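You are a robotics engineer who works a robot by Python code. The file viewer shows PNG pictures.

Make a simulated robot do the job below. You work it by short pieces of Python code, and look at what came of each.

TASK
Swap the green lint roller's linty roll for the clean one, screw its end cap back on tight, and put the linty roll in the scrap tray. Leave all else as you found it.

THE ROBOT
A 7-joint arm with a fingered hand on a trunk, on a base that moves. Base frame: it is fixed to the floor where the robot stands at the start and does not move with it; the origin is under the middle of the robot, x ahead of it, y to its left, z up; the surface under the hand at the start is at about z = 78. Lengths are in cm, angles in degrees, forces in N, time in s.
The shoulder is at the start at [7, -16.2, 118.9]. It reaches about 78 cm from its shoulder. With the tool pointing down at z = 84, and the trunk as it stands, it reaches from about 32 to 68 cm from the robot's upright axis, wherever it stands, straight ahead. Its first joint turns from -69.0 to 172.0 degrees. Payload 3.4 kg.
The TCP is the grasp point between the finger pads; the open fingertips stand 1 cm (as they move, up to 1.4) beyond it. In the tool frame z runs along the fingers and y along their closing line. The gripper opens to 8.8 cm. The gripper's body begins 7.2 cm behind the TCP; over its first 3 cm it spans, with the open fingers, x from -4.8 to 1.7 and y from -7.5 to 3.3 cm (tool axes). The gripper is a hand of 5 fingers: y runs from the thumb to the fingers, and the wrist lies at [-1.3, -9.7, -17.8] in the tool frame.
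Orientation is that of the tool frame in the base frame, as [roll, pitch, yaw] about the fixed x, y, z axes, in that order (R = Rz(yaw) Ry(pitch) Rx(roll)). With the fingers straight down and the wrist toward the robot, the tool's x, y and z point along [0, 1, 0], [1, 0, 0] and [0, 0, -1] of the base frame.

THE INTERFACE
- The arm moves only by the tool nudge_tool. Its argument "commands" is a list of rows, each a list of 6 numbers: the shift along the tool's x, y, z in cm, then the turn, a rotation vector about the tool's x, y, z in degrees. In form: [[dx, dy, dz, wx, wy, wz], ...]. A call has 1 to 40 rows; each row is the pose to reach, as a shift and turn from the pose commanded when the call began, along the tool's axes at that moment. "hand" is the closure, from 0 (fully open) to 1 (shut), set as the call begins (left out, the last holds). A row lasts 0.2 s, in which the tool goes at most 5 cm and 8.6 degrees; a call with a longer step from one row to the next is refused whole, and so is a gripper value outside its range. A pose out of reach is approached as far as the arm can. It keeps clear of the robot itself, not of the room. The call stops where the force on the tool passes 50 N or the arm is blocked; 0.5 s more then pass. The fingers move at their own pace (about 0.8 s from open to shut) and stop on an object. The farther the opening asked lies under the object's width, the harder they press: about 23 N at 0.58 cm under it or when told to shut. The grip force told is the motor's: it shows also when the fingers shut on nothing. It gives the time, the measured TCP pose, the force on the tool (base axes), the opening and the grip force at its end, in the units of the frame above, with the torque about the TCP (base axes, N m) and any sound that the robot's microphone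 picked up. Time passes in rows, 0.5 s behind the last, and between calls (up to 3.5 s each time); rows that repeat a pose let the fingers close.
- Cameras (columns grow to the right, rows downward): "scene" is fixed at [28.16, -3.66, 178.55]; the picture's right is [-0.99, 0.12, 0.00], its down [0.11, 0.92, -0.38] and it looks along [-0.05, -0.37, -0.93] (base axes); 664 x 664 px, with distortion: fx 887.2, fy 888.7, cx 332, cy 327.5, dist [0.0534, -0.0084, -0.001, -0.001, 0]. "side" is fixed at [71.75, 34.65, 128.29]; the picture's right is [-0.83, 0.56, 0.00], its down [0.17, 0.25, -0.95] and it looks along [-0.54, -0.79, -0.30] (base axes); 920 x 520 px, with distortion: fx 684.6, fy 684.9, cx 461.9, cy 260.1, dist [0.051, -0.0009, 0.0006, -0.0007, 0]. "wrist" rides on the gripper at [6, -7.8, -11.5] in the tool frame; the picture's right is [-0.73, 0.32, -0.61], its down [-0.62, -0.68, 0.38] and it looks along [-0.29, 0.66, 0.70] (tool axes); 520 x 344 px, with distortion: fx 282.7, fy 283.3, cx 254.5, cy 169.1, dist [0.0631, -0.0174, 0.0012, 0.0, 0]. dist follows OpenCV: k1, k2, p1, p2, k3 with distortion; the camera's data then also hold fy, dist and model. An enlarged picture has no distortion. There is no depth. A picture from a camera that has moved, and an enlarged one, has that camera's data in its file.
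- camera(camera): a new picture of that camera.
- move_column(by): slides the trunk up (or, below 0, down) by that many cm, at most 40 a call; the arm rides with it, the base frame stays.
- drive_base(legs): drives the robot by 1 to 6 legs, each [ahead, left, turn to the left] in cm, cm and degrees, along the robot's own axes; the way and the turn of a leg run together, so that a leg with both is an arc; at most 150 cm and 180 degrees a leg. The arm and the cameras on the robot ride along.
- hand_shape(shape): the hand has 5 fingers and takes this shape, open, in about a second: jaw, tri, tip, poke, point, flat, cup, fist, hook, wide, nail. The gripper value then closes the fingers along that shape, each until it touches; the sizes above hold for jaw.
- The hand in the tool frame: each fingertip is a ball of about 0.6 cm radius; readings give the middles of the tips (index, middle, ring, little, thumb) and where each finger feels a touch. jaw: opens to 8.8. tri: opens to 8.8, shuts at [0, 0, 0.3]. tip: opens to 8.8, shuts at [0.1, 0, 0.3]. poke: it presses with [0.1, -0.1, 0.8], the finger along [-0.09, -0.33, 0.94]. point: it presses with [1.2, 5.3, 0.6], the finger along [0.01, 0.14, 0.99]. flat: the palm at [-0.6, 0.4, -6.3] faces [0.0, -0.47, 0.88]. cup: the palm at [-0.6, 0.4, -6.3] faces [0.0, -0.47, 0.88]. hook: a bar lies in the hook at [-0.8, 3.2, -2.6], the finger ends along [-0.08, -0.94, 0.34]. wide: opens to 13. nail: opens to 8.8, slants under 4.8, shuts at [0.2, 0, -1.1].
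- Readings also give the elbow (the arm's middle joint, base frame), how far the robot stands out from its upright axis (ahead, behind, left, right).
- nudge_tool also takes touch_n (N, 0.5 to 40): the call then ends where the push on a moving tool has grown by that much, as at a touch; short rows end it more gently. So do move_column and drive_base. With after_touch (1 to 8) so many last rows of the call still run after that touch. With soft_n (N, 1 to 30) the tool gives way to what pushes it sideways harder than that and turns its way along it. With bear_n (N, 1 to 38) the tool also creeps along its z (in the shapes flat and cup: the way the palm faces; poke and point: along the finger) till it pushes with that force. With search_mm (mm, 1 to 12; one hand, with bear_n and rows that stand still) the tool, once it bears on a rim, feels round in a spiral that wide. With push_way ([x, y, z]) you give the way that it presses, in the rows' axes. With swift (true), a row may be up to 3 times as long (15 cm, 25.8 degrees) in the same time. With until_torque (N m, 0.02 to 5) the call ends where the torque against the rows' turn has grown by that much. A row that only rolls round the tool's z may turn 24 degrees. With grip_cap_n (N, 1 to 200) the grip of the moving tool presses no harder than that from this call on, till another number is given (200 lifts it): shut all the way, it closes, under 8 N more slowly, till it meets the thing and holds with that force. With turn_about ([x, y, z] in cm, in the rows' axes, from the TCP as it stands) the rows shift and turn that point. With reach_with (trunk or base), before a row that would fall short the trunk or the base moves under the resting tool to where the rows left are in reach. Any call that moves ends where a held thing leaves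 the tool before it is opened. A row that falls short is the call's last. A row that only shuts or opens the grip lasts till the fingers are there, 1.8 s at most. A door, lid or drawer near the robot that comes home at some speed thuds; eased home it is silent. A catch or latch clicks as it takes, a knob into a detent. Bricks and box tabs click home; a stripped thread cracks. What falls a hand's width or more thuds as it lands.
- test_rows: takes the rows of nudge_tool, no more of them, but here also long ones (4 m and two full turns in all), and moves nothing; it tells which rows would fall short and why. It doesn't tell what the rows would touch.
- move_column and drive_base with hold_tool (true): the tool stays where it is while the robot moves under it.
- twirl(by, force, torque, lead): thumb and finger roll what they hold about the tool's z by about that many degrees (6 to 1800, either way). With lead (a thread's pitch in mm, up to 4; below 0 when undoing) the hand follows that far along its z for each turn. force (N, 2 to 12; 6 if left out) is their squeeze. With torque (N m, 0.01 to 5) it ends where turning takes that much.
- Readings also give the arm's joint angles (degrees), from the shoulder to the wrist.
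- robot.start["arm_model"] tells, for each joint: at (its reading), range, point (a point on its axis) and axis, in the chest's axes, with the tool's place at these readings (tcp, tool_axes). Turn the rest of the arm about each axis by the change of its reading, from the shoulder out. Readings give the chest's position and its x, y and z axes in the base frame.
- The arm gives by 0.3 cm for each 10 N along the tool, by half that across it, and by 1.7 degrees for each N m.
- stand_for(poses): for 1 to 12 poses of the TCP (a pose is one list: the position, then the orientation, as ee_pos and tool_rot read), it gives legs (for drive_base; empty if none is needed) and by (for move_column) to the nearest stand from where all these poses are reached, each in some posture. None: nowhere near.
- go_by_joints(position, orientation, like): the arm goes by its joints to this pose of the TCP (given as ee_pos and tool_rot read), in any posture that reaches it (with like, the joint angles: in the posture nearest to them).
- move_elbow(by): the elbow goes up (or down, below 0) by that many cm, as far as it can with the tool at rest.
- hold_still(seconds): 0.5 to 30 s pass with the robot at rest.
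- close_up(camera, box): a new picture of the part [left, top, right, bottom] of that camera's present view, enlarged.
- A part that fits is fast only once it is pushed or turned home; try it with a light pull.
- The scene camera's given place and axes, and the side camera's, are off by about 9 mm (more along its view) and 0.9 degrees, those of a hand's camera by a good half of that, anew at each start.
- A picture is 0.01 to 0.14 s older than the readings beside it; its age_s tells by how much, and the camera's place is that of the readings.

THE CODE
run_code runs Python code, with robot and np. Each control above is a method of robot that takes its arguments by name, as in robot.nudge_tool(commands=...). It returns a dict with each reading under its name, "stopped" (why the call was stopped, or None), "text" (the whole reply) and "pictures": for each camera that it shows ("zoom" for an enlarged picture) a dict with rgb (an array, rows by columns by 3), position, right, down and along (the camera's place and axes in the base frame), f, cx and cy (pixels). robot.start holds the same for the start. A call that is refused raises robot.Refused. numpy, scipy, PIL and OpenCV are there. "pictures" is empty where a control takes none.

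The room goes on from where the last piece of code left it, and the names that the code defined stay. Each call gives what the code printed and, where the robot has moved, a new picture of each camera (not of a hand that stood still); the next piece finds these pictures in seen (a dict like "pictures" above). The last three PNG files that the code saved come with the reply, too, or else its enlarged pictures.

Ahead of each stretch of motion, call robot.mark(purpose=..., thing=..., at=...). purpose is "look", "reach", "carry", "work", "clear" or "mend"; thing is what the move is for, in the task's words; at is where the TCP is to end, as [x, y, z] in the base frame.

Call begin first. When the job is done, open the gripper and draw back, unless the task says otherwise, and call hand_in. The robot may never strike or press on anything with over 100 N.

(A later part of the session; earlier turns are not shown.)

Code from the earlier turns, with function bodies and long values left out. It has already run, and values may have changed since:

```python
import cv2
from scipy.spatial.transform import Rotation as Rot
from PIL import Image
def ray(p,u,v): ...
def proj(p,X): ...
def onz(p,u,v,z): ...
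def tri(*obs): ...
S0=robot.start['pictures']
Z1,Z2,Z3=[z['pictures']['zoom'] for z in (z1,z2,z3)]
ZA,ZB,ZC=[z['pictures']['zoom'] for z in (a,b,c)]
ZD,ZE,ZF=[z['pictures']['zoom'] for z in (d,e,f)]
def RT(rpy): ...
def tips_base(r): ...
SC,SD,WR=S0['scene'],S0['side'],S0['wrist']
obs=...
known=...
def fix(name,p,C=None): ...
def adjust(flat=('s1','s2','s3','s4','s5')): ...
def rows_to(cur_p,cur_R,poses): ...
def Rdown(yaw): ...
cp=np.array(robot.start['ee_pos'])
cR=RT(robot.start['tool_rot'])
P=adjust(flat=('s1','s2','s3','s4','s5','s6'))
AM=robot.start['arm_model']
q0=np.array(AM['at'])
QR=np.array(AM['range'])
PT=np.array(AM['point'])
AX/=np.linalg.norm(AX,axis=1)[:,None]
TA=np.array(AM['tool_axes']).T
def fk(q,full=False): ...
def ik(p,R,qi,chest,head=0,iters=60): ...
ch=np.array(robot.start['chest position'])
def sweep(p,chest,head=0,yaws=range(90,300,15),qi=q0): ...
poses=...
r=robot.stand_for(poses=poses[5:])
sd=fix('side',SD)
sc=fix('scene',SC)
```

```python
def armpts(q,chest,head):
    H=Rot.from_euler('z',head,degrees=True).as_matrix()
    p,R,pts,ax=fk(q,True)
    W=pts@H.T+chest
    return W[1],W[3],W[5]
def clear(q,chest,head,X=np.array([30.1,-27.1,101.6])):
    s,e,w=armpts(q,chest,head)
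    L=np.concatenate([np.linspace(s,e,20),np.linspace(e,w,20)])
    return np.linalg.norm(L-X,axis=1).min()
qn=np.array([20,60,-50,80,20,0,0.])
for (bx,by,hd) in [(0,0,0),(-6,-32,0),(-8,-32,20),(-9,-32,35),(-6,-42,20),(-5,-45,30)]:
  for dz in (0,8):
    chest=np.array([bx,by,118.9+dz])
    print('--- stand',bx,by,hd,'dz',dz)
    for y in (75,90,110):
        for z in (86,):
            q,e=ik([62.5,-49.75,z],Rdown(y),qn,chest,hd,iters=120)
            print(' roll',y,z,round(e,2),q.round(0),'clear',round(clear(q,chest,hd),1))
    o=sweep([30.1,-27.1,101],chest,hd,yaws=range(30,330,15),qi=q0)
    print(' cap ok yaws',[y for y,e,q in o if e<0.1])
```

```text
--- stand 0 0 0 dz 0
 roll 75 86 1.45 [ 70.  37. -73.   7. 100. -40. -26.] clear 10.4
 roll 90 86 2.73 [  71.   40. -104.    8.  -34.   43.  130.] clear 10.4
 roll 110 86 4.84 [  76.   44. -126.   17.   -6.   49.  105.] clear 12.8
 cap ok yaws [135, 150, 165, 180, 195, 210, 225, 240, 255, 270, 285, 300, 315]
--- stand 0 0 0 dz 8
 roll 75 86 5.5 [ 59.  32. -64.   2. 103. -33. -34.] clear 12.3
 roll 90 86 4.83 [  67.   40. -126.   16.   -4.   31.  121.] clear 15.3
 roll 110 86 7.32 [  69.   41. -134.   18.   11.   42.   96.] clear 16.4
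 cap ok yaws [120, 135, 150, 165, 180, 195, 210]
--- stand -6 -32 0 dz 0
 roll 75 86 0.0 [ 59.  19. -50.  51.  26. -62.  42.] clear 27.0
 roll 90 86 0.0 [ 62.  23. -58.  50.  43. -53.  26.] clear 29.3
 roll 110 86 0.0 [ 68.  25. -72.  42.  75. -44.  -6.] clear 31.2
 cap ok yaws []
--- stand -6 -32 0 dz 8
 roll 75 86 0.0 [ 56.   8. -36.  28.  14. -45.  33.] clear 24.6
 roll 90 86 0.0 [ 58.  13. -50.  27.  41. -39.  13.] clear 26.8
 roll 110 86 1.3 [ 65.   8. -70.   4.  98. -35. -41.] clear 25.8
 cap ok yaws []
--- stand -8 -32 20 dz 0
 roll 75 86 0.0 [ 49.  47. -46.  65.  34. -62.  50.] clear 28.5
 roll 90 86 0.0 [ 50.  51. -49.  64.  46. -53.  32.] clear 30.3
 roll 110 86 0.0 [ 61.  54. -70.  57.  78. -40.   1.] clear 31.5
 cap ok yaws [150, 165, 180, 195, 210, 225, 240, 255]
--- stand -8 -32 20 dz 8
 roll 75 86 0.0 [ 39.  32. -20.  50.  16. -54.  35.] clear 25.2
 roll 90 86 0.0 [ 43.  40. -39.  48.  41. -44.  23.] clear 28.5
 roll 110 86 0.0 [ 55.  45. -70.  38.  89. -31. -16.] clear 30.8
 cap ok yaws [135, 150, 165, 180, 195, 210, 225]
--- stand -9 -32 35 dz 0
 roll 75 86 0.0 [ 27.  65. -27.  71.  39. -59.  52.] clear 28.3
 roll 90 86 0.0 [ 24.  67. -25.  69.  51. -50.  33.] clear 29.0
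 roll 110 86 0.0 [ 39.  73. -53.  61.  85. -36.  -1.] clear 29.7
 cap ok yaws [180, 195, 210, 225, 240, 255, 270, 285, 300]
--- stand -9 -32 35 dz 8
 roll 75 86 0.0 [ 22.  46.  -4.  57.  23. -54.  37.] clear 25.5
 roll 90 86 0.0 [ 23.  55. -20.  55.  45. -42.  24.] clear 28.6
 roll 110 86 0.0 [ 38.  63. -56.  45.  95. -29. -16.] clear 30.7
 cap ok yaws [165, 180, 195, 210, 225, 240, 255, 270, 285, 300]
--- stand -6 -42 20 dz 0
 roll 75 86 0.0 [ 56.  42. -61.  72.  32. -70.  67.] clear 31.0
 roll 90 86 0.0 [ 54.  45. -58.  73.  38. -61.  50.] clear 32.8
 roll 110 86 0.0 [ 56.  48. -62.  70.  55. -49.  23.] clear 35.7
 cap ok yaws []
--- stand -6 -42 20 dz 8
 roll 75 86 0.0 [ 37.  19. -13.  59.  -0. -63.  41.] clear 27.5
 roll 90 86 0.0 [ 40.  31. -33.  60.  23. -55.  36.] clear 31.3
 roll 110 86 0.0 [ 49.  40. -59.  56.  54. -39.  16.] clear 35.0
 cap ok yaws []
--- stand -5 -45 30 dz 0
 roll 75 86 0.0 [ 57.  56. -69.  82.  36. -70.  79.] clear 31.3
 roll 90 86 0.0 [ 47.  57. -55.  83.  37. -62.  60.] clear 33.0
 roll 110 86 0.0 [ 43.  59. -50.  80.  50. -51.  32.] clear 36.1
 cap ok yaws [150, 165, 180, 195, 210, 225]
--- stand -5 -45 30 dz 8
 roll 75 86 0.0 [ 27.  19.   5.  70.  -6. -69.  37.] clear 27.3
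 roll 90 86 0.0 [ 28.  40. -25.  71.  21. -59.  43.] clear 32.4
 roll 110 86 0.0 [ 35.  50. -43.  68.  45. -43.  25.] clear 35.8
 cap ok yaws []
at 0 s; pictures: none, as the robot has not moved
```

```python
def rng(p,chest,hd,qi,y0=150):
    q1,e=ik(p,Rdown(y0),qi,chest,hd,iters=150)
    if e>0.1: return None
    out={y0:q1}
    for s in (10,-10):
        q=q1;y=y0
        while abs(y-y0)<200:
            y+=s;qq,e=ik(p,Rdown(y),q,chest,hd,iters=30)
            if e>0.1 or np.abs(qq-q).max()>45:break
            q=qq;out[y]=q
    return out
for (bx,by,hd) in [(-6,-32,0),(-8,-32,10),(-8,-32,20),(-9,-32,35)]:
  for dz in (0,8,16):
    chest=np.array([bx,by,118.9+dz])
    qr,e=ik([62.5,-49.75,86],Rdown(85),qn,chest,hd,iters=120)
    print('--- stand',bx,by,hd,'dz',dz,'roll err',round(e,2),'q4',qr[3].round())
    for z in (101,113):
        o=rng([30.1,-27.1,z],chest,hd,np.array([50,80,-60,110,60,-20,0.]))
        if o:
            ks=sorted(o);print(z,ks[0],ks[-1],[ (k,o[k].round(0).astype(int).tolist()) for k in ks if k in(90,150,210,270)])
        else: print(z,None)
```

```text
--- stand -6 -32 0 dz 0 roll err 0.0 q4 51.0
101 -10 260 [(90, [127, 3, -120, 135, 68, -69, 137]), (150, [97, 33, -98, 134, 63, -56, 51]), (210, [90, 29, -90, 111, 115, -61, -45])]
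113 20 240 [(90, [144, 12, -110, 129, 93, -67, 114]), (150, [118, 33, -93, 128, 92, -56, 42]), (210, [106, 28, -86, 106, 131, -69, -44])]
--- stand -6 -32 0 dz 8 roll err 0.0 q4 28.0
101 40 280 [(90, [112, -2, -128, 132, 53, -75, 144]), (150, [80, 33, -99, 131, 47, -58, 49]), (210, [79, 28, -93, 108, 105, -58, -48]), (270, [96, 6, -115, 87, 135, -78, -114])]
113 -10 250 [(90, [134, 6, -117, 134, 76, -67, 130]), (150, [105, 33, -97, 133, 73, -55, 50]), (210, [95, 29, -89, 110, 120, -64, -44])]
--- stand -6 -32 0 dz 16 roll err 4.13 q4 16.0
101 50 300 [(90, [95, -2, -133, 124, 40, -80, 144]), (150, [60, 33, -93, 124, 36, -58, 38]), (210, [68, 27, -93, 101, 97, -56, -54]), (270, [85, 5, -116, 80, 126, -76, -117])]
113 10 270 [(90, [120, 0, -124, 134, 60, -72, 141]), (150, [89, 32, -99, 133, 55, -57, 51]), (210, [85, 29, -92, 110, 110, -59, -46]), (270, [102, 7, -114, 89, 139, -80, -114])]
--- stand -8 -32 10 dz 0 roll err 0.0 q4 54.0
101 -10 260 [(90, [127, 13, -126, 138, 66, -71, 137]), (150, [96, 46, -98, 137, 63, -58, 50]), (210, [90, 42, -90, 114, 115, -62, -45])]
113 20 240 [(90, [145, 21, -117, 132, 92, -69, 115]), (150, [119, 45, -96, 131, 92, -58, 41]), (210, [107, 40, -89, 109, 131, -69, -43])]
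--- stand -8 -32 10 dz 8 roll err 0.0 q4 34.0
101 50 290 [(90, [112, 10, -132, 135, 51, -77, 145]), (150, [77, 46, -95, 134, 47, -59, 48]), (210, [78, 41, -91, 111, 105, -58, -48]), (270, [96, 19, -116, 91, 133, -77, -113])]
113 -20 250 [(90, [134, 16, -123, 138, 75, -69, 131]), (150, [105, 46, -97, 136, 73, -58, 48]), (210, [96, 42, -89, 113, 120, -64, -44])]
--- stand -8 -32 10 dz 16 roll err 2.77 q4 4.0
101 110 350 [(150, [55, 44, -86, 126, 36, -57, 39]), (210, [66, 39, -90, 104, 98, -55, -55]), (270, [85, 18, -115, 84, 125, -75, -116])]
113 10 280 [(90, [120, 11, -129, 138, 58, -74, 142]), (150, [87, 46, -97, 136, 55, -58, 50]), (210, [84, 42, -91, 113, 110, -60, -46]), (270, [102, 20, -116, 93, 138, -79, -112])]
--- stand -8 -32 20 dz 0 roll err 0.0 q4 65.0
101 150 270 [(150, [96, 60, -97, 143, 62, -61, 52]), (210, [89, 56, -89, 121, 113, -61, -42]), (270, [109, 35, -117, 102, 140, -80, -107])]
113 20 240 [(90, [149, 30, -123, 139, 92, -73, 118]), (150, [123, 58, -98, 137, 92, -63, 44]), (210, [110, 54, -91, 116, 131, -69, -40])]
--- stand -8 -32 20 dz 8 roll err 0.0 q4 49.0
101 130 350 [(150, [72, 59, -91, 140, 44, -60, 50]), (210, [75, 55, -88, 118, 103, -56, -46]), (270, [96, 34, -115, 100, 130, -75, -108])]
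113 150 260 [(150, [106, 60, -98, 143, 72, -61, 50]), (210, [96, 56, -90, 120, 119, -64, -41])]
--- stand -8 -32 20 dz 16 roll err 1.22 q4 6.0
101 120 350 [(150, [47, 56, -79, 132, 32, -57, 42]), (210, [61, 52, -86, 111, 95, -52, -52]), (270, [84, 32, -113, 93, 121, -73, -111])]
113 150 290 [(150, [84, 60, -95, 142, 52, -61, 51]), (210, [82, 56, -89, 120, 108, -59, -43]), (270, [103, 35, -116, 102, 135, -77, -108])]
--- stand -9 -32 35 dz 0 roll err 0.0 q4 70.0
101 None
113 150 230 [(150, [128, 79, -98, 143, 94, -74, 42]), (210, [117, 76, -95, 122, 129, -74, -37])]
--- stand -9 -32 35 dz 8 roll err 0.0 q4 56.0
101 None
113 None
--- stand -9 -32 35 dz 16 roll err 0.0 q4 22.0
101 120 350 [(150, [28, 75, -65, 137, 25, -50, 51]), (210, [45, 72, -72, 117, 97, -48, -54]), (270, [80, 54, -109, 102, 117, -72, -109])]
113 None
at 0 s; pictures: none, as the robot has not moved
```

```python
LAST=robot.start
def show(r,keys=('t','stopped','ee_pos','tool_rot','force','moment','opening','finger_force','joint angles')):
    global LAST
    LAST=r
    print(r['text'])
robot.mark(purpose='reach',thing="lint roller's end cap",at=[31.8,-44.6,123.1])
r=robot.drive_base(legs=[[-12.0,-31.0,10.0]],hold_tool=True);show(r)
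```

```text
t: 7.0
ee_pos: [31.94, -44.46, 123.2]
tool_rot: [-179.8, -0.1, 90.2]
force: [-0.2, 1.6, -0.1]
moment: [0.02, -0.02, 0.05]
opening: 8.77
finger_force: 0.0
shape: jaw
fingertips: [[0.44, 4.89, 0.26], [-0.93, 5.03, 0.3], [-2.37, 5.02, 0.0], [-3.57, 4.85, -1.63], [0.03, -4.98, 0.06]]
joint angles: [6.6, 145.2, 20.4, 126.5, 117.1, -53.4, 60.3]
elbow: [3.28, -63.17, 144.85]
trunk travel left (down, up): [-67.5, 26.5]
robot x, y, heading: [-8.92, -31.69, 10.2]
stands out: [44.5, 26.1, 26.1, 40.5]
chest position: [-9.07, -32.16, 118.87]
chest axes: [[0.9843, 0.1767, 0.0002], [-0.1767, 0.9843, 0.0016], [0.0001, -0.0016, 1.0]]
at 7 s; pictures: scene, wrist, side
```

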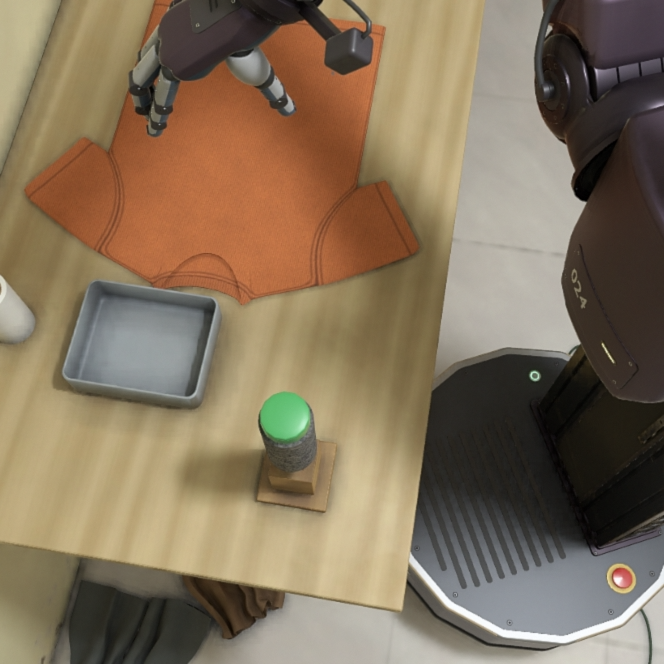

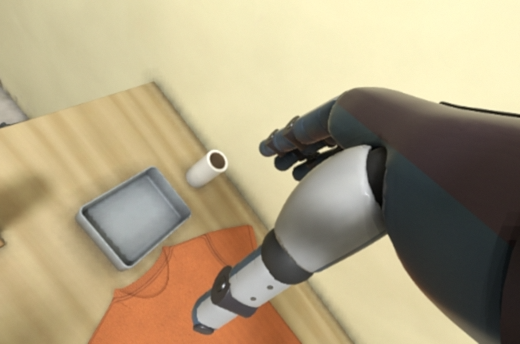

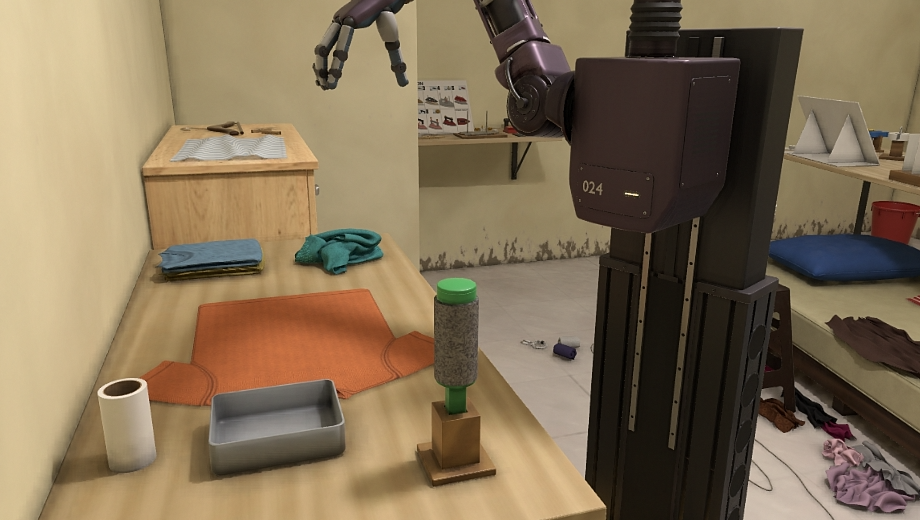

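```python
CMD=[np.array([31.94,-44.46,123.2]),RT(LAST['tool_rot'])]
def cur(): return np.array(LAST['ee_pos'],float),RT(LAST['tool_rot'])
def test(poses):
    r=robot.test_rows(commands=rows_to(*cur(),poses));print(r['text'].split('fingertips')[0]);return r
for y0 in (90,60,30):
    poses=[([30.1,-27.1,107],Rdown(y0))]+[([30.1,-27.1,101.3],Rdown(y)) for y in range(y0,300,15)]
    print(y0,list(enumerate(range(y0,300,15),2)));test(poses)
test([([45,-45,105],Rdown(90)),([62.5,-49.75,98],Rdown(90)),([62.5,-49.75,86.5],Rdown(90))])
```

```text
90 [(2, 90), (3, 105), (4, 120), (5, 135), (6, 150), (7, 165), (8, 180), (9, 195), (10, 210), (11, 225), (12, 240), (13, 255), (14, 270), (15, 285)]
would fall short: row 1, 2, 3, 4, 11, 12, 13, 14, 15 (row 1: joint 2, 6 at its end (1 is at the shoulder); short by 5.6 cm and 0.0 degrees; another posture of the arm reaches the last pose; with reach_with the robot looks for a place from which the rows are in reach)

60 [(2, 60), (3, 75), (4, 90), (5, 105), (6, 120), (7, 135), (8, 150), (9, 165), (10, 180), (11, 195), (12, 210), (13, 225), (14, 240), (15, 255), (16, 270), (17, 285)]
would fall short: row 1, 2, 3, 4, 5, 6, 13, 14, 15, 16, 17 (row 1: joint 2, 6 at its end (1 is at the shoulder); short by 10.8 cm and 14.0 degrees; another posture of the arm reaches the last pose; with reach_with the robot looks for a place from which the rows are in reach)

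30 [(2, 30), (3, 45), (4, 60), (5, 75), (6, 90), (7, 105), (8, 120), (9, 135), (10, 150), (11, 165), (12, 180), (13, 195), (14, 210), (15, 225), (16, 240), (17, 255), (18, 270), (19, 285)]
would fall short: row 1, 2, 3, 4, 5, 6, 7, 8, 15, 16, 17, 18, 19 (row 1: joint 2, 6 at its end (1 is at the shoulder); short by 14.2 cm and 36.0 degrees; another posture of the arm reaches the last pose; with reach_with the robot looks for a place from which the rows are in reach)

would fall short: row 2, 3 (row 2: joint 1, 2 at its end (1 is at the shoulder); short by 1.7 cm and 0.0 degrees; another posture of the arm reaches the last pose; with reach_with the robot looks for a place from which the rows are in reach)
at 7 s; pictures: scene, wrist, side
```

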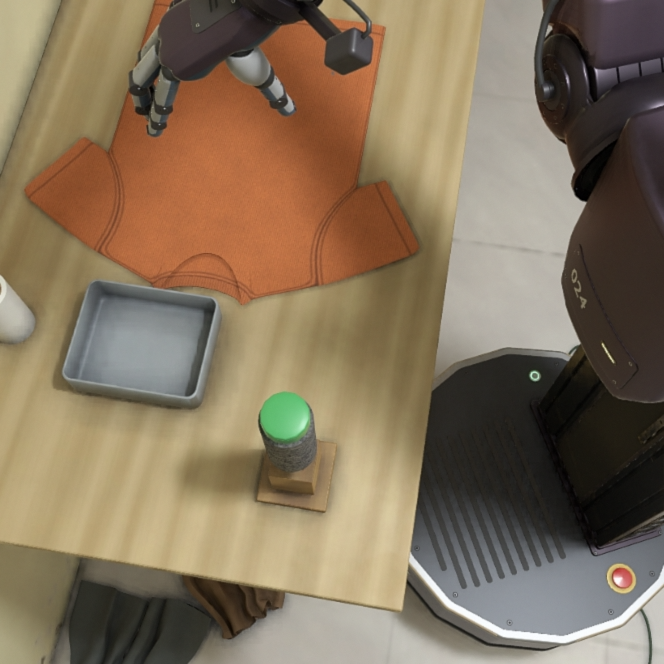

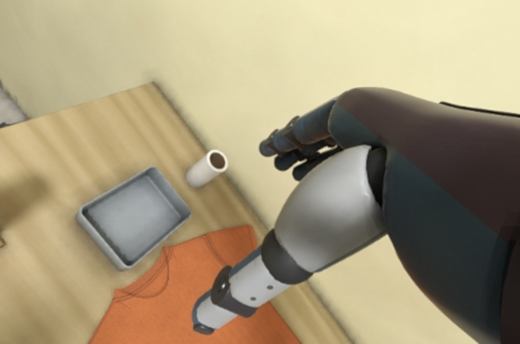

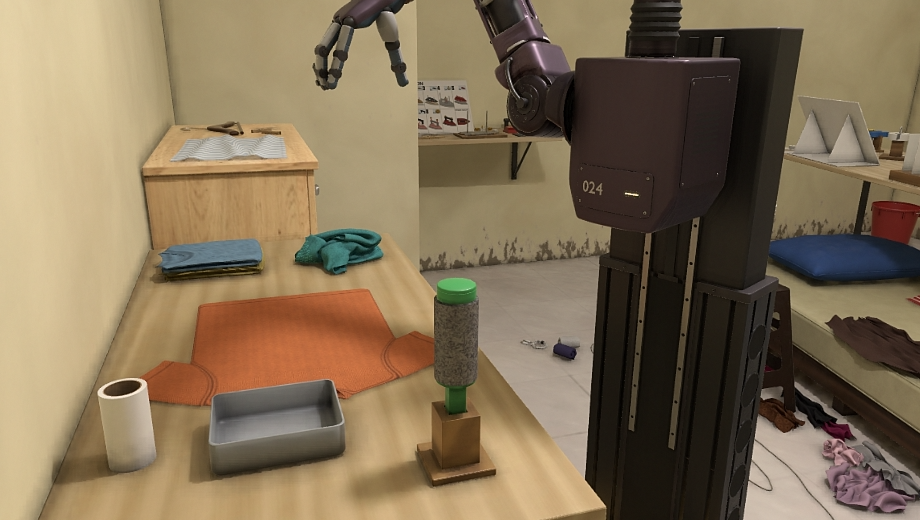

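```python
chest=np.array(LAST['chest position']);hd=10.2
for z in (101.3,111):
    o=rng([30.1,-27.1,z],chest,hd,np.array([96,46,-98,137,63,-58,50.]))
    for k in sorted(o):
        if k%20==10: print(z,k,o[k].round(0).astype(int).tolist(),armpts(o[k],chest,hd)[1].round())
qa=np.array(LAST['joint angles']);qb=o[110]
H=Rot.from_euler('z',hd,degrees=True).as_matrix()
for s in np.linspace(0,1,9):
    q=qa+(qb-qa)*s;p,R=fk(q);print((H@p+chest).round(1),(H@R)[:,2].round(2),armpts(q,chest,hd)[1].round())
```

```text
101.3 -10 [133, -12, -143, 98, 143, -77, 172] [ 22. -34. 137.]
101.3 10 [135, -11, -139, 106, 130, -73, 166] [ 22. -35. 138.]
101.3 30 [135, -8, -135, 114, 115, -70, 161] [ 22. -36. 139.]
101.3 50 [134, -2, -131, 123, 98, -70, 157] [ 23. -39. 139.]
101.3 70 [131, 5, -128, 131, 81, -71, 149] [ 25. -43. 138.]
101.3 90 [127, 15, -126, 136, 66, -71, 134] [ 27. -48. 136.]
101.3 110 [119, 28, -119, 139, 56, -70, 111] [ 28. -54. 131.]
101.3 130 [105, 40, -106, 139, 56, -66, 79] [ 28. -59. 125.]
101.3 150 [97, 46, -97, 134, 65, -57, 47] [ 27. -62. 121.]
101.3 170 [94, 47, -95, 128, 83, -51, 13] [ 27. -63. 120.]
101.3 190 [91, 46, -90, 120, 102, -54, -20] [ 28. -62. 119.]
101.3 210 [90, 41, -90, 111, 116, -63, -47] [ 29. -60. 119.]
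101.3 230 [95, 35, -97, 103, 128, -70, -71] [ 30. -57. 121.]
101.3 250 [102, 28, -107, 96, 138, -77, -93] [ 30. -53. 124.]
111 10 [149, -9, -138, 102, 140, -81, 152] [ 17. -37. 144.]
111 30 [150, -4, -133, 111, 127, -76, 146] [ 17. -39. 144.]
111 50 [149, 2, -128, 119, 113, -73, 139] [ 18. -42. 145.]
111 70 [147, 11, -123, 127, 99, -71, 130] [ 19. -47. 144.]
111 90 [142, 20, -119, 132, 87, -69, 117] [ 21. -51. 141.]
111 110 [134, 31, -112, 135, 80, -67, 97] [ 24. -56. 137.]
111 130 [124, 40, -103, 134, 79, -63, 71] [ 25. -60. 132.]
111 150 [115, 45, -96, 130, 88, -58, 41] [ 25. -62. 129.]
111 170 [110, 47, -92, 124, 103, -56, 9] [ 26. -63. 127.]
111 190 [105, 45, -88, 116, 117, -61, -20] [ 27. -62. 125.]
111 210 [105, 40, -89, 107, 129, -69, -45] [ 28. -60. 125.]
111 230 [109, 34, -97, 99, 140, -76, -69] [ 29. -57. 127.]
[ 32.  -44.2 123.3] [-0. -0. -1.] [  3. -63. 145.]
[ 32.  -51.2 123.6] [ 0.07  0.25 -0.97] [ -0. -70. 139.]
[ 32.3 -53.6 120.9] [ 0.09  0.48 -0.87] [ -0. -75. 131.]
[ 33.3 -50.9 117.7] [ 0.03  0.65 -0.76] [  3. -77. 124.]
[ 34.  -44.4 115.8] [-0.09  0.72 -0.69] [ 10. -76. 120.]
[ 33.1 -36.7 114.9] [-0.22  0.67 -0.71] [ 17. -73. 120.]
[ 31.  -30.2 114. ] [-0.28  0.52 -0.81] [ 22. -68. 123.]
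[ 29.4 -26.7 112.3] [-0.2   0.28 -0.94] [ 25. -62. 130.]
[ 30.1 -27.1 111. ] [-0. -0. -1.] [ 24. -56. 137.]
at 7 s; pictures: none, as the robot has not moved
```

```python
o=rng([30.1,-27.1,108.5],chest,hd,np.array([96,46,-98,137,63,-58,50.]))
qb=o[70];print(qb.round())
print(min((H@fk(qa+(qb-qa)*s)[0]+chest)[2] for s in np.linspace(0,1,30)))
robot.mark(purpose='reach',thing="lint roller's end cap",at=[30.1,-27.1,108.5])
r=robot.hand_shape(shape='tri')
r=robot.go_by_joints(position=[30.1,-27.1,108.5],orientation=[180,0,70],like=[float(x) for x in qb]);show(r)
```

```text
[ 143.    9. -125.  128.   95.  -70.  135.]
108.03168943885223
t: 14.3
ee_pos: [30.1, -27.05, 108.57]
tool_rot: [-179.9, 0.0, 69.9]
force: [-0.2, -0.3, -0.1]
moment: [0.01, 0.0, 0.0]
opening: 8.65
finger_force: 0.1
shape: tri
fingertips: [[0.71, 4.93, 0.2], [-0.7, 5.0, 0.37], [-2.09, -0.62, -4.65], [-3.04, -0.72, -5.15], [0.03, -4.98, 0.06]]
joint angles: [143.1, 8.9, -124.5, 128.2, 95.0, -70.0, 135.4]
elbow: [20.36, -45.55, 142.41]
trunk travel left (down, up): [-67.5, 26.5]
robot x, y, heading: [-8.92, -31.68, 10.2]
stands out: [44.9, 26.1, 26.1, 26.2]
chest position: [-9.11, -32.0, 118.91]
chest axes: [[0.9843, 0.1766, -0.0005], [-0.1766, 0.9843, 0.0009], [0.0006, -0.0008, 1.0]]
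at 14 s; pictures: scene, wrist, side
```

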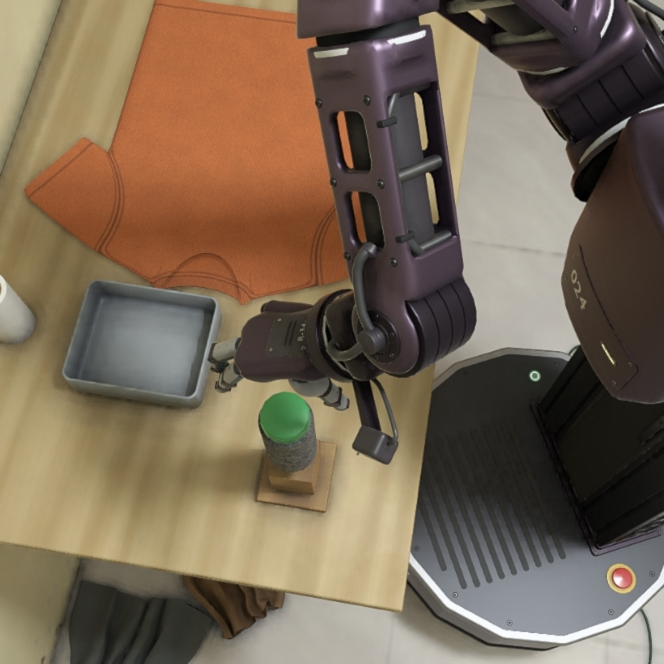

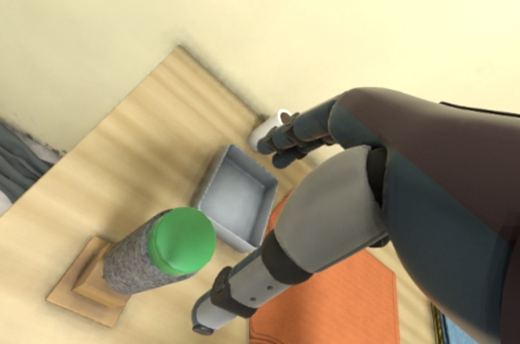

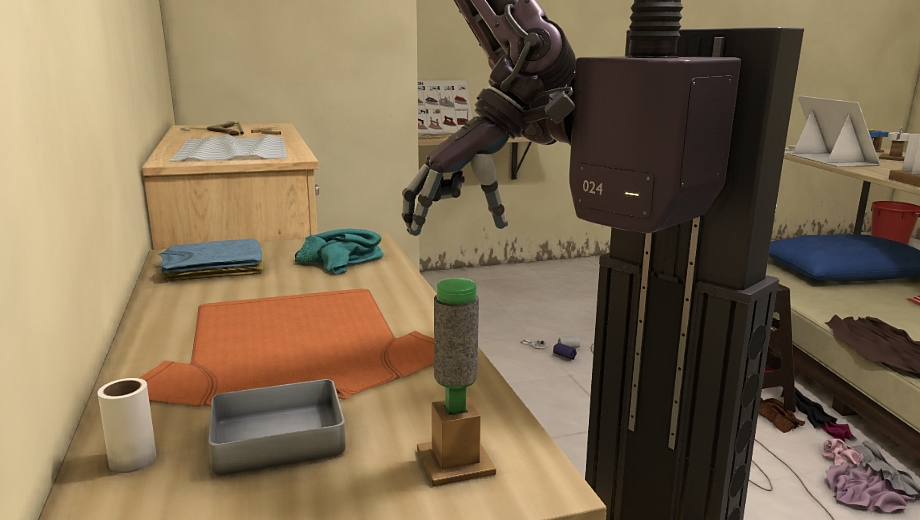

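```python
def zoom(cam,box): return robot.close_up(camera=cam,box=[int(x) for x in box])['pictures']['zoom']
def overlay(name,p,pts=(),circles=(),fn='o.png',r=3):
    img=np.ascontiguousarray(p['rgb']).copy();q=fix(name,p)
    for X in pts:
        u,v=proj(q,X)[0];cv2.circle(img,(int(round(u)),int(round(v))),r,(255,0,0),-1)
    for C,rad in circles:
        t=np.linspace(0,2*np.pi,40)
        for u,v in proj(q,np.array(C)+rad*np.stack([np.cos(t),np.sin(t),0*t],1)): cv2.circle(img,(int(round(u)),int(round(v))),1,(255,255,0),-1)
    Image.fromarray(img).save(fn)
tb=tips_base(LAST);print(tb)
A1=zoom('side',[350,190,560,310]);A2=zoom('scene',[200,330,370,500]);A3=zoom('wrist',[30,110,330,344])
cc=[([30.11,-27.08,101.5],2.22)]
overlay('side',A1,tb[[0,1,4]],cc,'a1.png');overlay('scene',A2,tb[[0,1,4]],cc,'a2.png');overlay('wrist',A3,tb[[0,1,4]],cc,'a3.png')
test([([30.1,-27.1,101.4],Rdown(y)) for y in range(70,270,10)])
```

```text
[[ 34.97339819 -28.07736284 108.36139584]
 [ 34.55429588 -29.42543991 108.19127392]
 [ 28.80713517 -28.80242737 113.22107502]
 [ 28.38756869 -29.66050089 113.72124879]
 [ 25.4335292  -25.31036851 108.51869183]]
would fall short: row 19, 20 (row 19: joint 3, 7 at its end (1 is at the shoulder); short by 0.1 cm and 92.0 degrees; another posture of the arm reaches the last pose; with reach_with the robot looks for a place from which the rows are in reach)
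at 14 s; pictures: scene, wrist, side, a1.png, a2.png, a3.png
```

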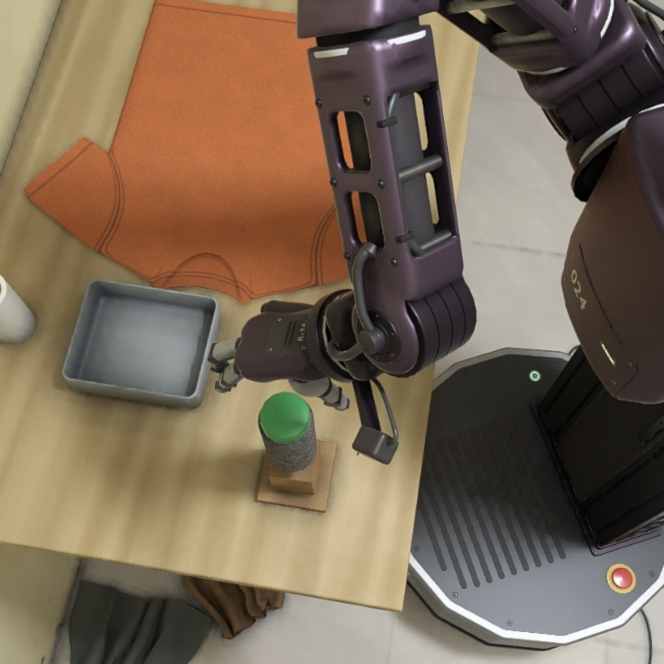

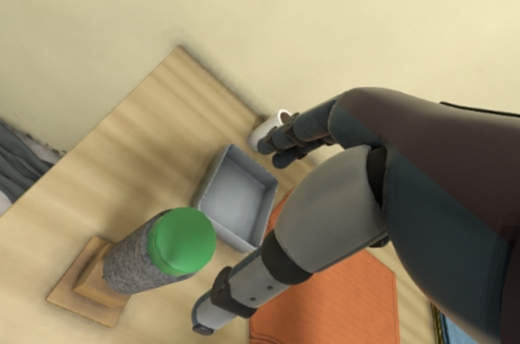

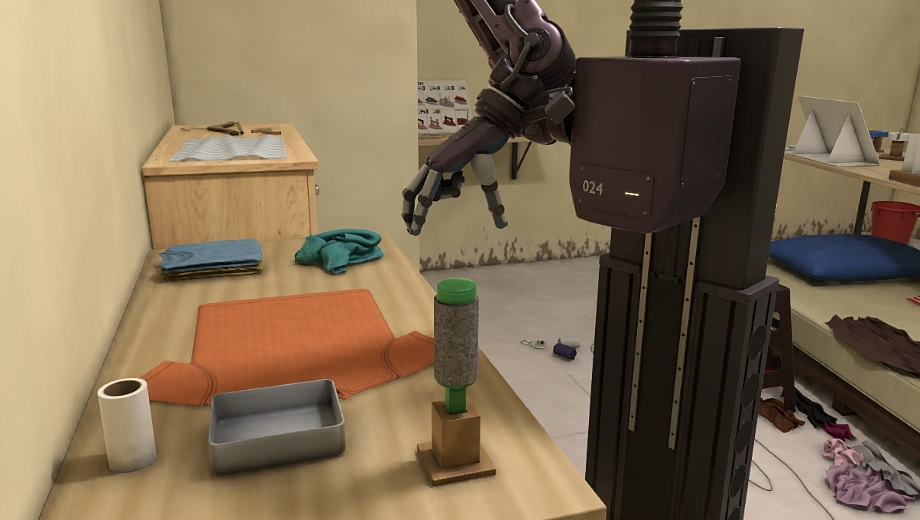

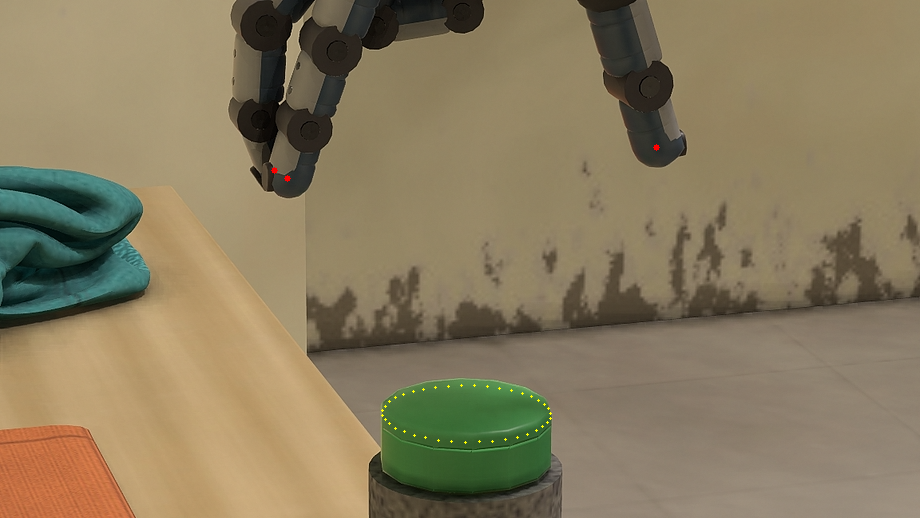

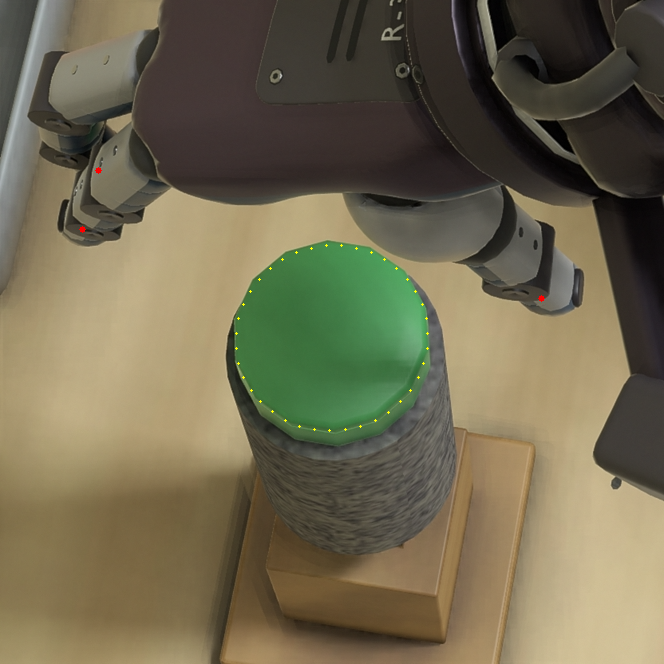

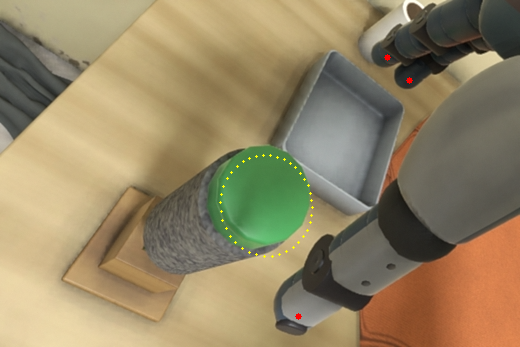

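```python
B1=zoom('wrist',[35,195,235,335]);B2=zoom('scene',[305,375,365,425]);B3=zoom('wrist',[170,95,330,260])
```

```text
at 14 s; pictures: 035_zoom.png, 036_zoom.png, 037_zoom.png
```

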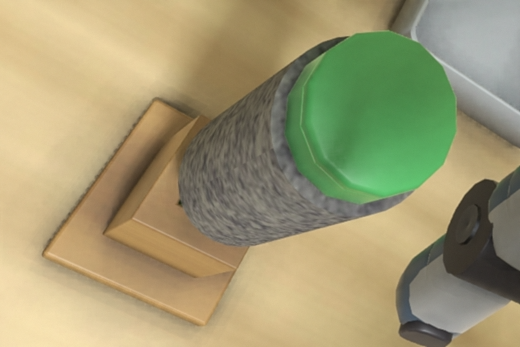

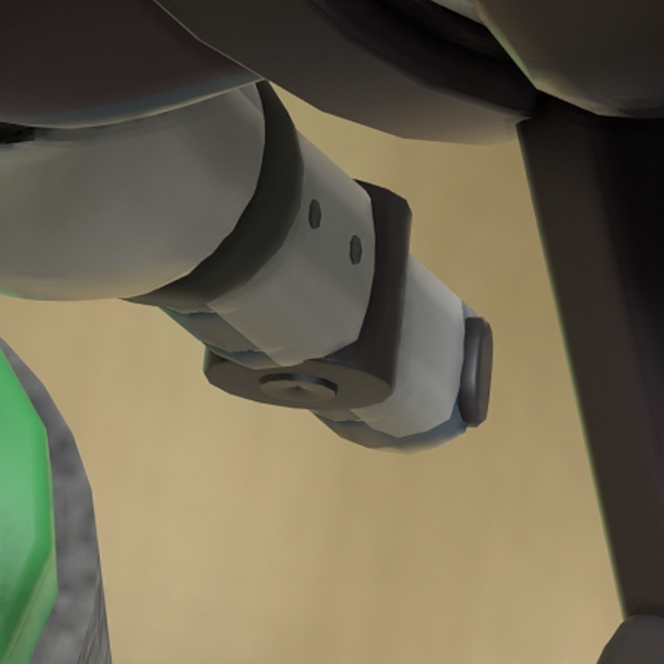

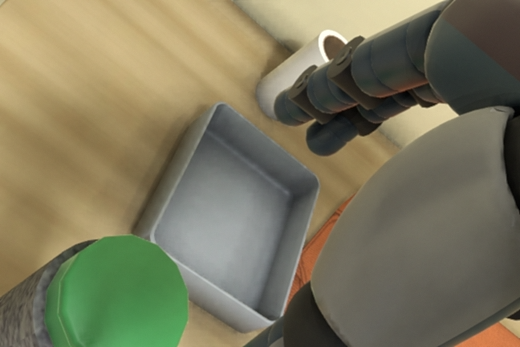

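```python
obs['cap'].append(('wrist',B1,384,113));obs['b2'].append(('wrist',B1,157,98));obs['b1'].append(('wrist',B1,43,254))
obs['k1'].append(('wrist',B1,105,232));obs['k2'].append(('wrist',B1,200,116))
obs['T4'].append(('wrist',B3,220,104));obs['T1'].append(('wrist',B3,318,182))
known.append((tb[0],[('side',A1,290,177),('wrist',B3,292,108)]))
known.append((tb[1],[('wrist',B3,324,138)]))
known.append((tb[4],[('side',A1,657,144),('scene',B2,402,372),('wrist',B1,424,301)]))
P=adjust(flat=('s1','s2','s3','s4','s5','s6'))
for n in obs:
    print(n,[((proj(fix(c,p),P[n])[0]-[u,v])/(p['f']/S0[c]['f'])).round(1).tolist() for c,p,u,v in obs[n]])
```

```text
cost 43.22305496293498 {'scene': array([ 0.05, -0.53, -0.46, -0.31, -0.45,  0.5 ]), 'side': array([-0.47,  0.18,  0.42,  0.01,  0.47, -0.7 ]), 'wrist': array([ 0.18,  0.53,  0.26, -0.12,  0.28,  0.01])}
cap [ 30.31 -26.94 101.6 ]
b1 [ 27.68 -22.07  79.07]
b2 [ 35.2  -24.27  79.08]
k1 [ 28.48 -24.01  85.46]
k2 [ 33.23 -25.37  85.61]
T1 [ 51.99 -52.23  82.31]
T2 [ 37.44 -47.89  82.36]
T3 [ 40.92 -36.28  82.38]
T4 [ 55.49 -40.65  82.34]
s1 [ 53.48 -75.63  78.31]
s2 [ 50.37 -72.75  78.22]
s3 [ 34.62 -48.82  78.07]
s4 [ 42.68 -97.93  78.22]
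s5 [ 11.01 -88.49  78.09]
clean [ 62.73 -49.93  87.69]
tc [ 20.61 -10.77  77.78]
s6 [ 61.4  -68.73  78.26]
[ 36.67 -44.18 122.87] [array([-0. ,  0.2]), array([ 1.1, -0.9]), array([-2.5,  0.6])]
[ 26.8  -44.61 123.09] [array([ 0.7, -0.8]), array([-0.3, -0.5]), array([-1. , -6.1])]
[ 34.97 -28.08 108.36] [array([ 0.3, -0.6]), array([0.3, 0.4])]
[ 34.55 -29.43 108.19] [array([-0.6,  0.8])]
[ 25.43 -25.31 108.52] [array([ 0.2, -0.3]), array([-0.9,  0.3]), array([3.5, 0.5])]
cap [[0.1, -0.0], [-0.2, 0.1], [0.1, 0.1]]
b1 [[-0.5, -0.1], [-0.5, 0.1], [-0.3, 0.8]]
b2 [[-0.3, -0.2], [-0.7, -0.2], [-1.0, 0.8]]
k1 [[1.1, 0.2], [1.9, 0.3], [8.2, -1.5]]
k2 [[-0.2, -0.1], [-0.2, -0.0], [-0.2, 0.2]]
T1 [[-0.2, -0.1], [0.6, 0.2], [0.0, -0.4], [0.6, -0.1]]
T2 [[0.3, 0.8], [-1.1, -0.2], [0.2, 0.4]]
T3 [[0.5, -0.9], [-1.0, 0.4], [-1.4, -0.6]]
T4 [[0.3, -0.1], [0.5, 0.5], [0.7, -1.4], [0.6, -0.3]]
s1 [[-0.2, -0.2], [0.3, 0.5]]
s2 [[0.3, 0.1], [-0.3, -0.1]]
s3 [[0.1, 0.2], [-0.2, -0.4]]
s4 [[-0.1, -0.1], [0.1, 0.2]]
s5 [[-0.3, -0.0], [0.4, -0.3]]
clean [[0.0, 0.0], [0.0, -0.0]]
tc [[0.1, 0.1], [-0.1, -0.0]]
s6 [[-0.2, 0.3], [0.2, 0.9]]
at 14 s; pictures: none, as the robot has not moved
```

```python
obs['k1'][-1]=('wrist',B1,133,218)
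known[1]=(known[1][0],known[1][1][:2])
P=adjust(flat=('s1','s2','s3','s4','s5','s6'))
from scipy.spatial.transform import Slerp
CMD=[np.array([30.1,-27.1,108.5]),Rdown(70)]
def path(way,step=3.5,astep=8.0,start=None):
    p0,R0_=CMD if start is None else start
    out=[]
    for w in way:
        p1,R1=np.array(w[0],float),w[1]
        st=w[2] if len(w)>2 else step
        rv=Rot.from_matrix(R0_.T@R1).as_rotvec()
        n=max(1,int(np.ceil(max(np.linalg.norm(p1-p0)/st,np.degrees(np.linalg.norm(rv))/astep)-1e-6)))
        for i in range(1,n+1):
            out.append((p0+(p1-p0)*i/n,R0_@Rot.from_rotvec(rv*i/n).as_matrix()))
        p0,R0_=p1,R1
    return out
def run(poses,quiet=False,**kw):
    global LAST
    r=robot.nudge_tool(commands=rows_to(CMD[0],CMD[1],poses),**kw)
    LAST=r
    if r['stopped'] or 'bear_n' in kw or 'soft_n' in kw: CMD[:]=cur()
    else: CMD[:]=[np.array(poses[-1][0],float),poses[-1][1]]
    skip=('trunk','robot x','stands','chest','elbow','shape')
    print(' | '.join(l for l in r['text'].split('\n') if not l.startswith(skip)))
    return r
AXY=P['cap'][:2].copy()
def at(z,xy=None): 
    xy=AXY if xy is None else xy
    return np.array([xy[0],xy[1],z])
robot.mark(purpose='reach',thing="lint roller's end cap",at=at(101.6).tolist())
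r=run(path([(at(104.5),Rdown(70),2.1),(at(101.6),Rdown(70),1.0)]),hand=0.3)
tb=tips_base(LAST);print(tb)
A1=zoom('side',[400,250,515,315]);A2=zoom('scene',[230,370,340,480]);A3=zoom('wrist',[120,110,330,300])
```

```text
cost 24.112615285417576 {'scene': array([ 0.04, -0.48, -0.35, -0.26, -0.46,  0.54]), 'side': array([-0.51,  0.21,  0.56,  0.02,  0.47, -0.66]), 'wrist': array([ 0.22,  0.53,  0.15, -0.14,  0.29, -0.06])}
cap [ 30.3  -26.99 101.57]
b1 [ 27.65 -22.11  79.09]
b2 [ 35.19 -24.33  79.09]
k1 [ 28.74 -24.11  85.58]
k2 [ 33.21 -25.41  85.61]
T1 [ 51.96 -52.28  82.34]
T2 [ 37.42 -47.95  82.38]
T3 [ 40.91 -36.34  82.39]
T4 [ 55.47 -40.7   82.36]
s1 [ 53.45 -75.66  78.35]
s2 [ 50.35 -72.78  78.26]
s3 [ 34.62 -48.86  78.1 ]
s4 [ 42.65 -97.95  78.27]
s5 [ 11.01 -88.49  78.13]
clean [ 62.7  -49.96  87.73]
tc [ 20.64 -10.85  77.8 ]
s6 [ 61.36 -68.78  78.3 ]
[ 36.67 -44.18 122.87] [array([-0.,  0.]), array([ 0.9, -0.9]), array([-3.3,  0.6])]
[ 26.8  -44.61 123.09] [array([ 0.8, -1. ]), array([-0.3, -0.6])]
[ 34.97 -28.08 108.36] [array([ 0.5, -0.6]), array([-0.5,  0.4])]
[ 34.55 -29.43 108.19] [array([-1.4,  0.7])]
[ 25.43 -25.31 108.52] [array([ 0.5, -0.4]), array([-0.7,  0.7]), array([ 2.7, -1.3])]
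t: 15.7 | ee_pos: [30.32, -26.93, 101.59] | tool_rot: [-179.9, 0.0, 69.9] | force: [0.0, -0.2, -0.3] | moment: [0.01, -0.01, -0.01] | opening: 5.93 | finger_force: 0.0 | fingertips: [[0.7, 3.73, 0.21], [-0.74, 3.74, 0.29], [-2.15, -0.59, -4.62], [-3.06, -0.68, -5.09], [0.02, -3.69, 0.18]] | joint angles: [133.6, 3.7, -129.8, 129.9, 83.1, -68.0, 147.8] | joints allow a turn about the tool's z of: [80.0, -80.0]
[[ 34.06303382 -27.55435677 101.37349025]
 [ 33.57742366 -28.9100411  101.29347291]
 [ 29.0346392  -28.7490648  106.21102271]
 [ 28.63816087 -29.57299315 106.68117907]
 [ 26.86132566 -25.64300781 101.41644054]]
at 16 s; pictures: scene, wrist, side, 039_zoom.png, 040_zoom.png, 041_zoom.png
```

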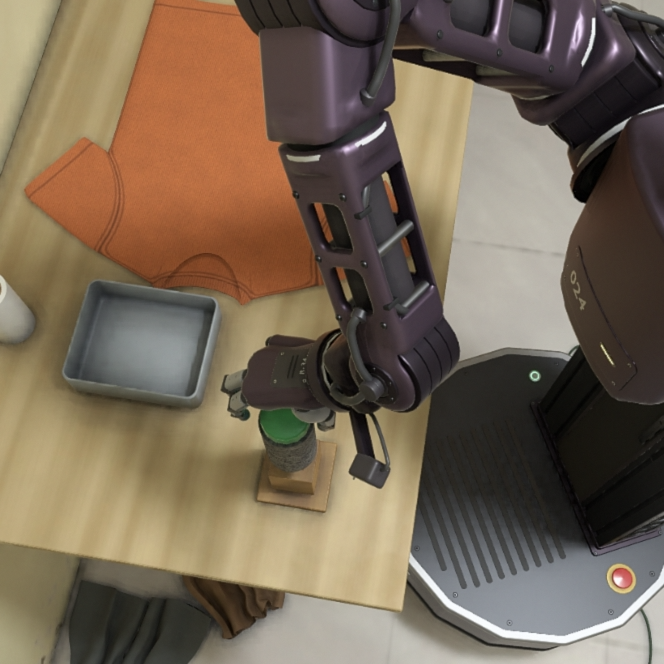

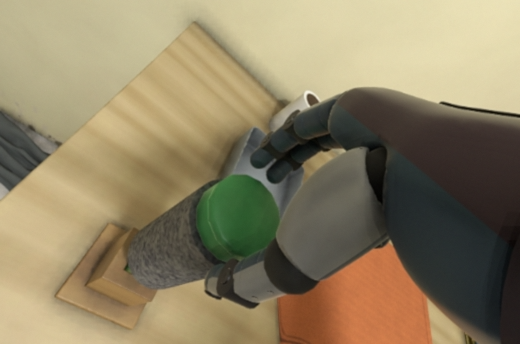

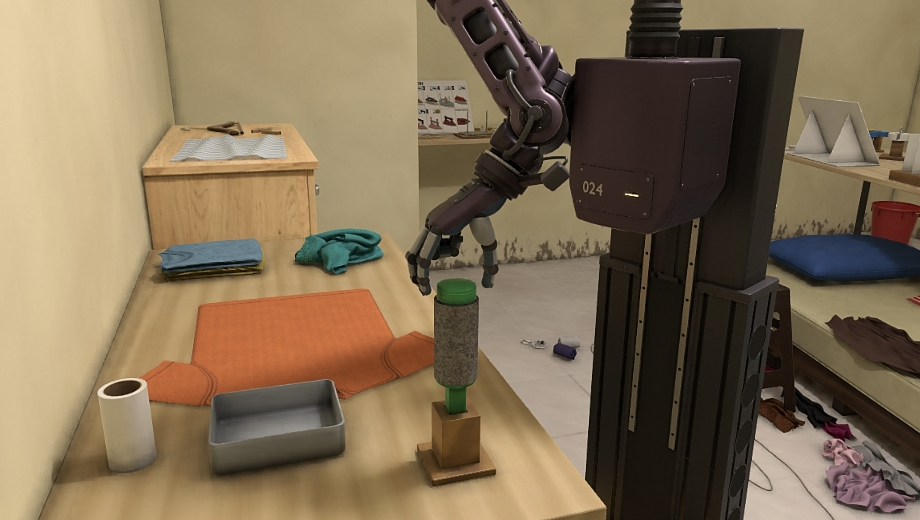

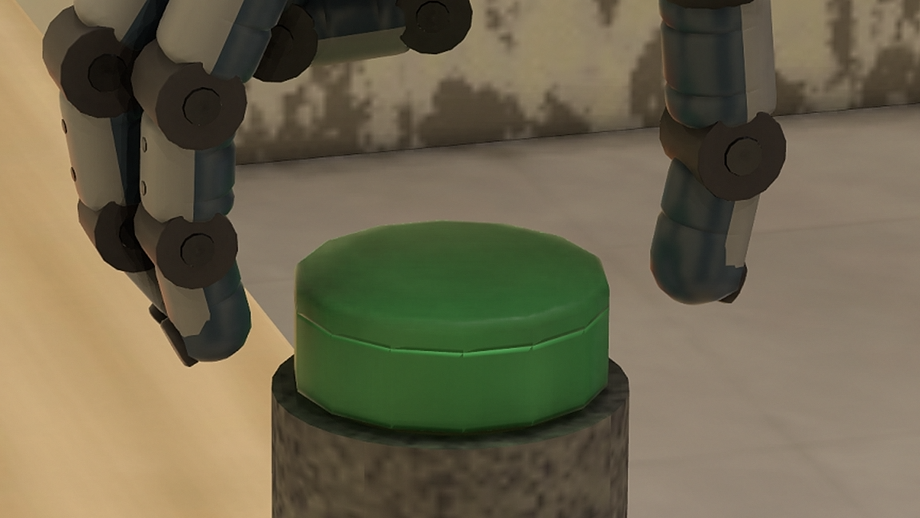

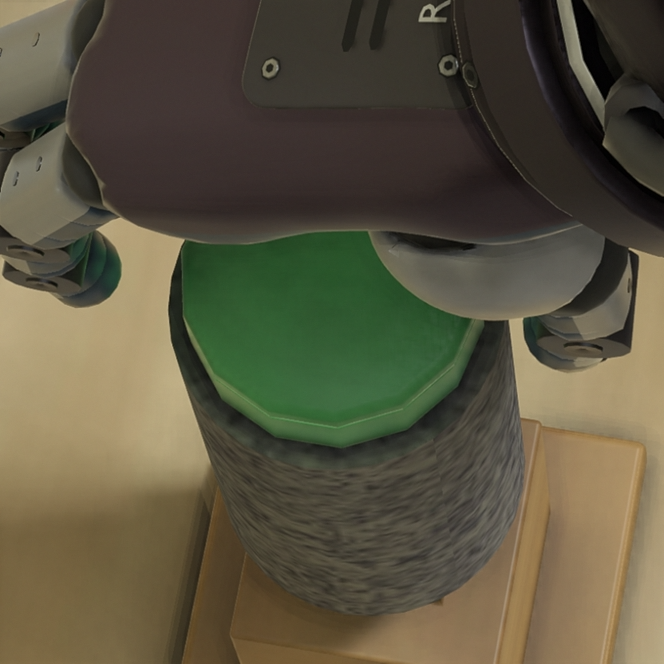

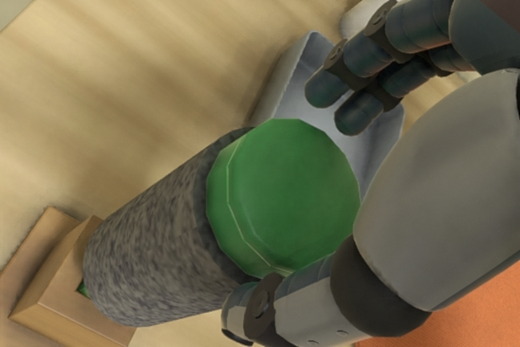

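```python
s_,c_,w_=fix('side',A1),fix('scene',A2),fix('wrist',A3)
ti=tri((s_,212,322),(c_,84,268));tt=tri((s_,697,258),(c_,566,332))
print(ti,tb[0].round(2),tt,tb[4].round(2))
print('cap',tri((fix('side',ZC),451,113),(fix('scene',Z2),308,170)), tri((fix('side',ZC),451,113),(w_,296,189)))
print(proj(w_,tb[[0,1,4]]),proj(w_,P['cap']))
print(robot.test_rows(commands=rows_to(*cur(),[(at(101),Rdown(y)) for y in range(70,270,10)]))['text'])
```

```text
(array([ 33.98, -27.65, 101.35]), [0.02, 0.02]) [ 34.06 -27.55 101.37] (array([ 26.92, -25.68, 101.56]), [0.01, 0.01]) [ 26.86 -25.64 101.42]
cap (array([ 30.31, -27.  , 101.58]), [0.01, 0.01]) (array([ 30.37, -26.94, 101.62]), [0.01, 0.01])
[[314.49724083  90.74844493]
 [344.12069978 118.71630231]
 [235.85592924 315.2701685 ]] [[295.88171601 192.62040329]]
would fall short: row 19, 20 (row 19: joint 3, 7 at its end (1 is at the shoulder); short by 0.1 cm and 93.0 degrees; another posture of the arm reaches the last pose; with reach_with the robot looks for a place from which the rows are in reach)
fingertips at the last pose, as now bent (base frame): [[26.5, -27.1, 100.7], [26.8, -25.7, 100.7], [31.2, -25.1, 105.6], [31.5, -24.1, 106.1], [33.9, -27.7, 100.8]]
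at 16 s; pictures: scene, wrist, side
```

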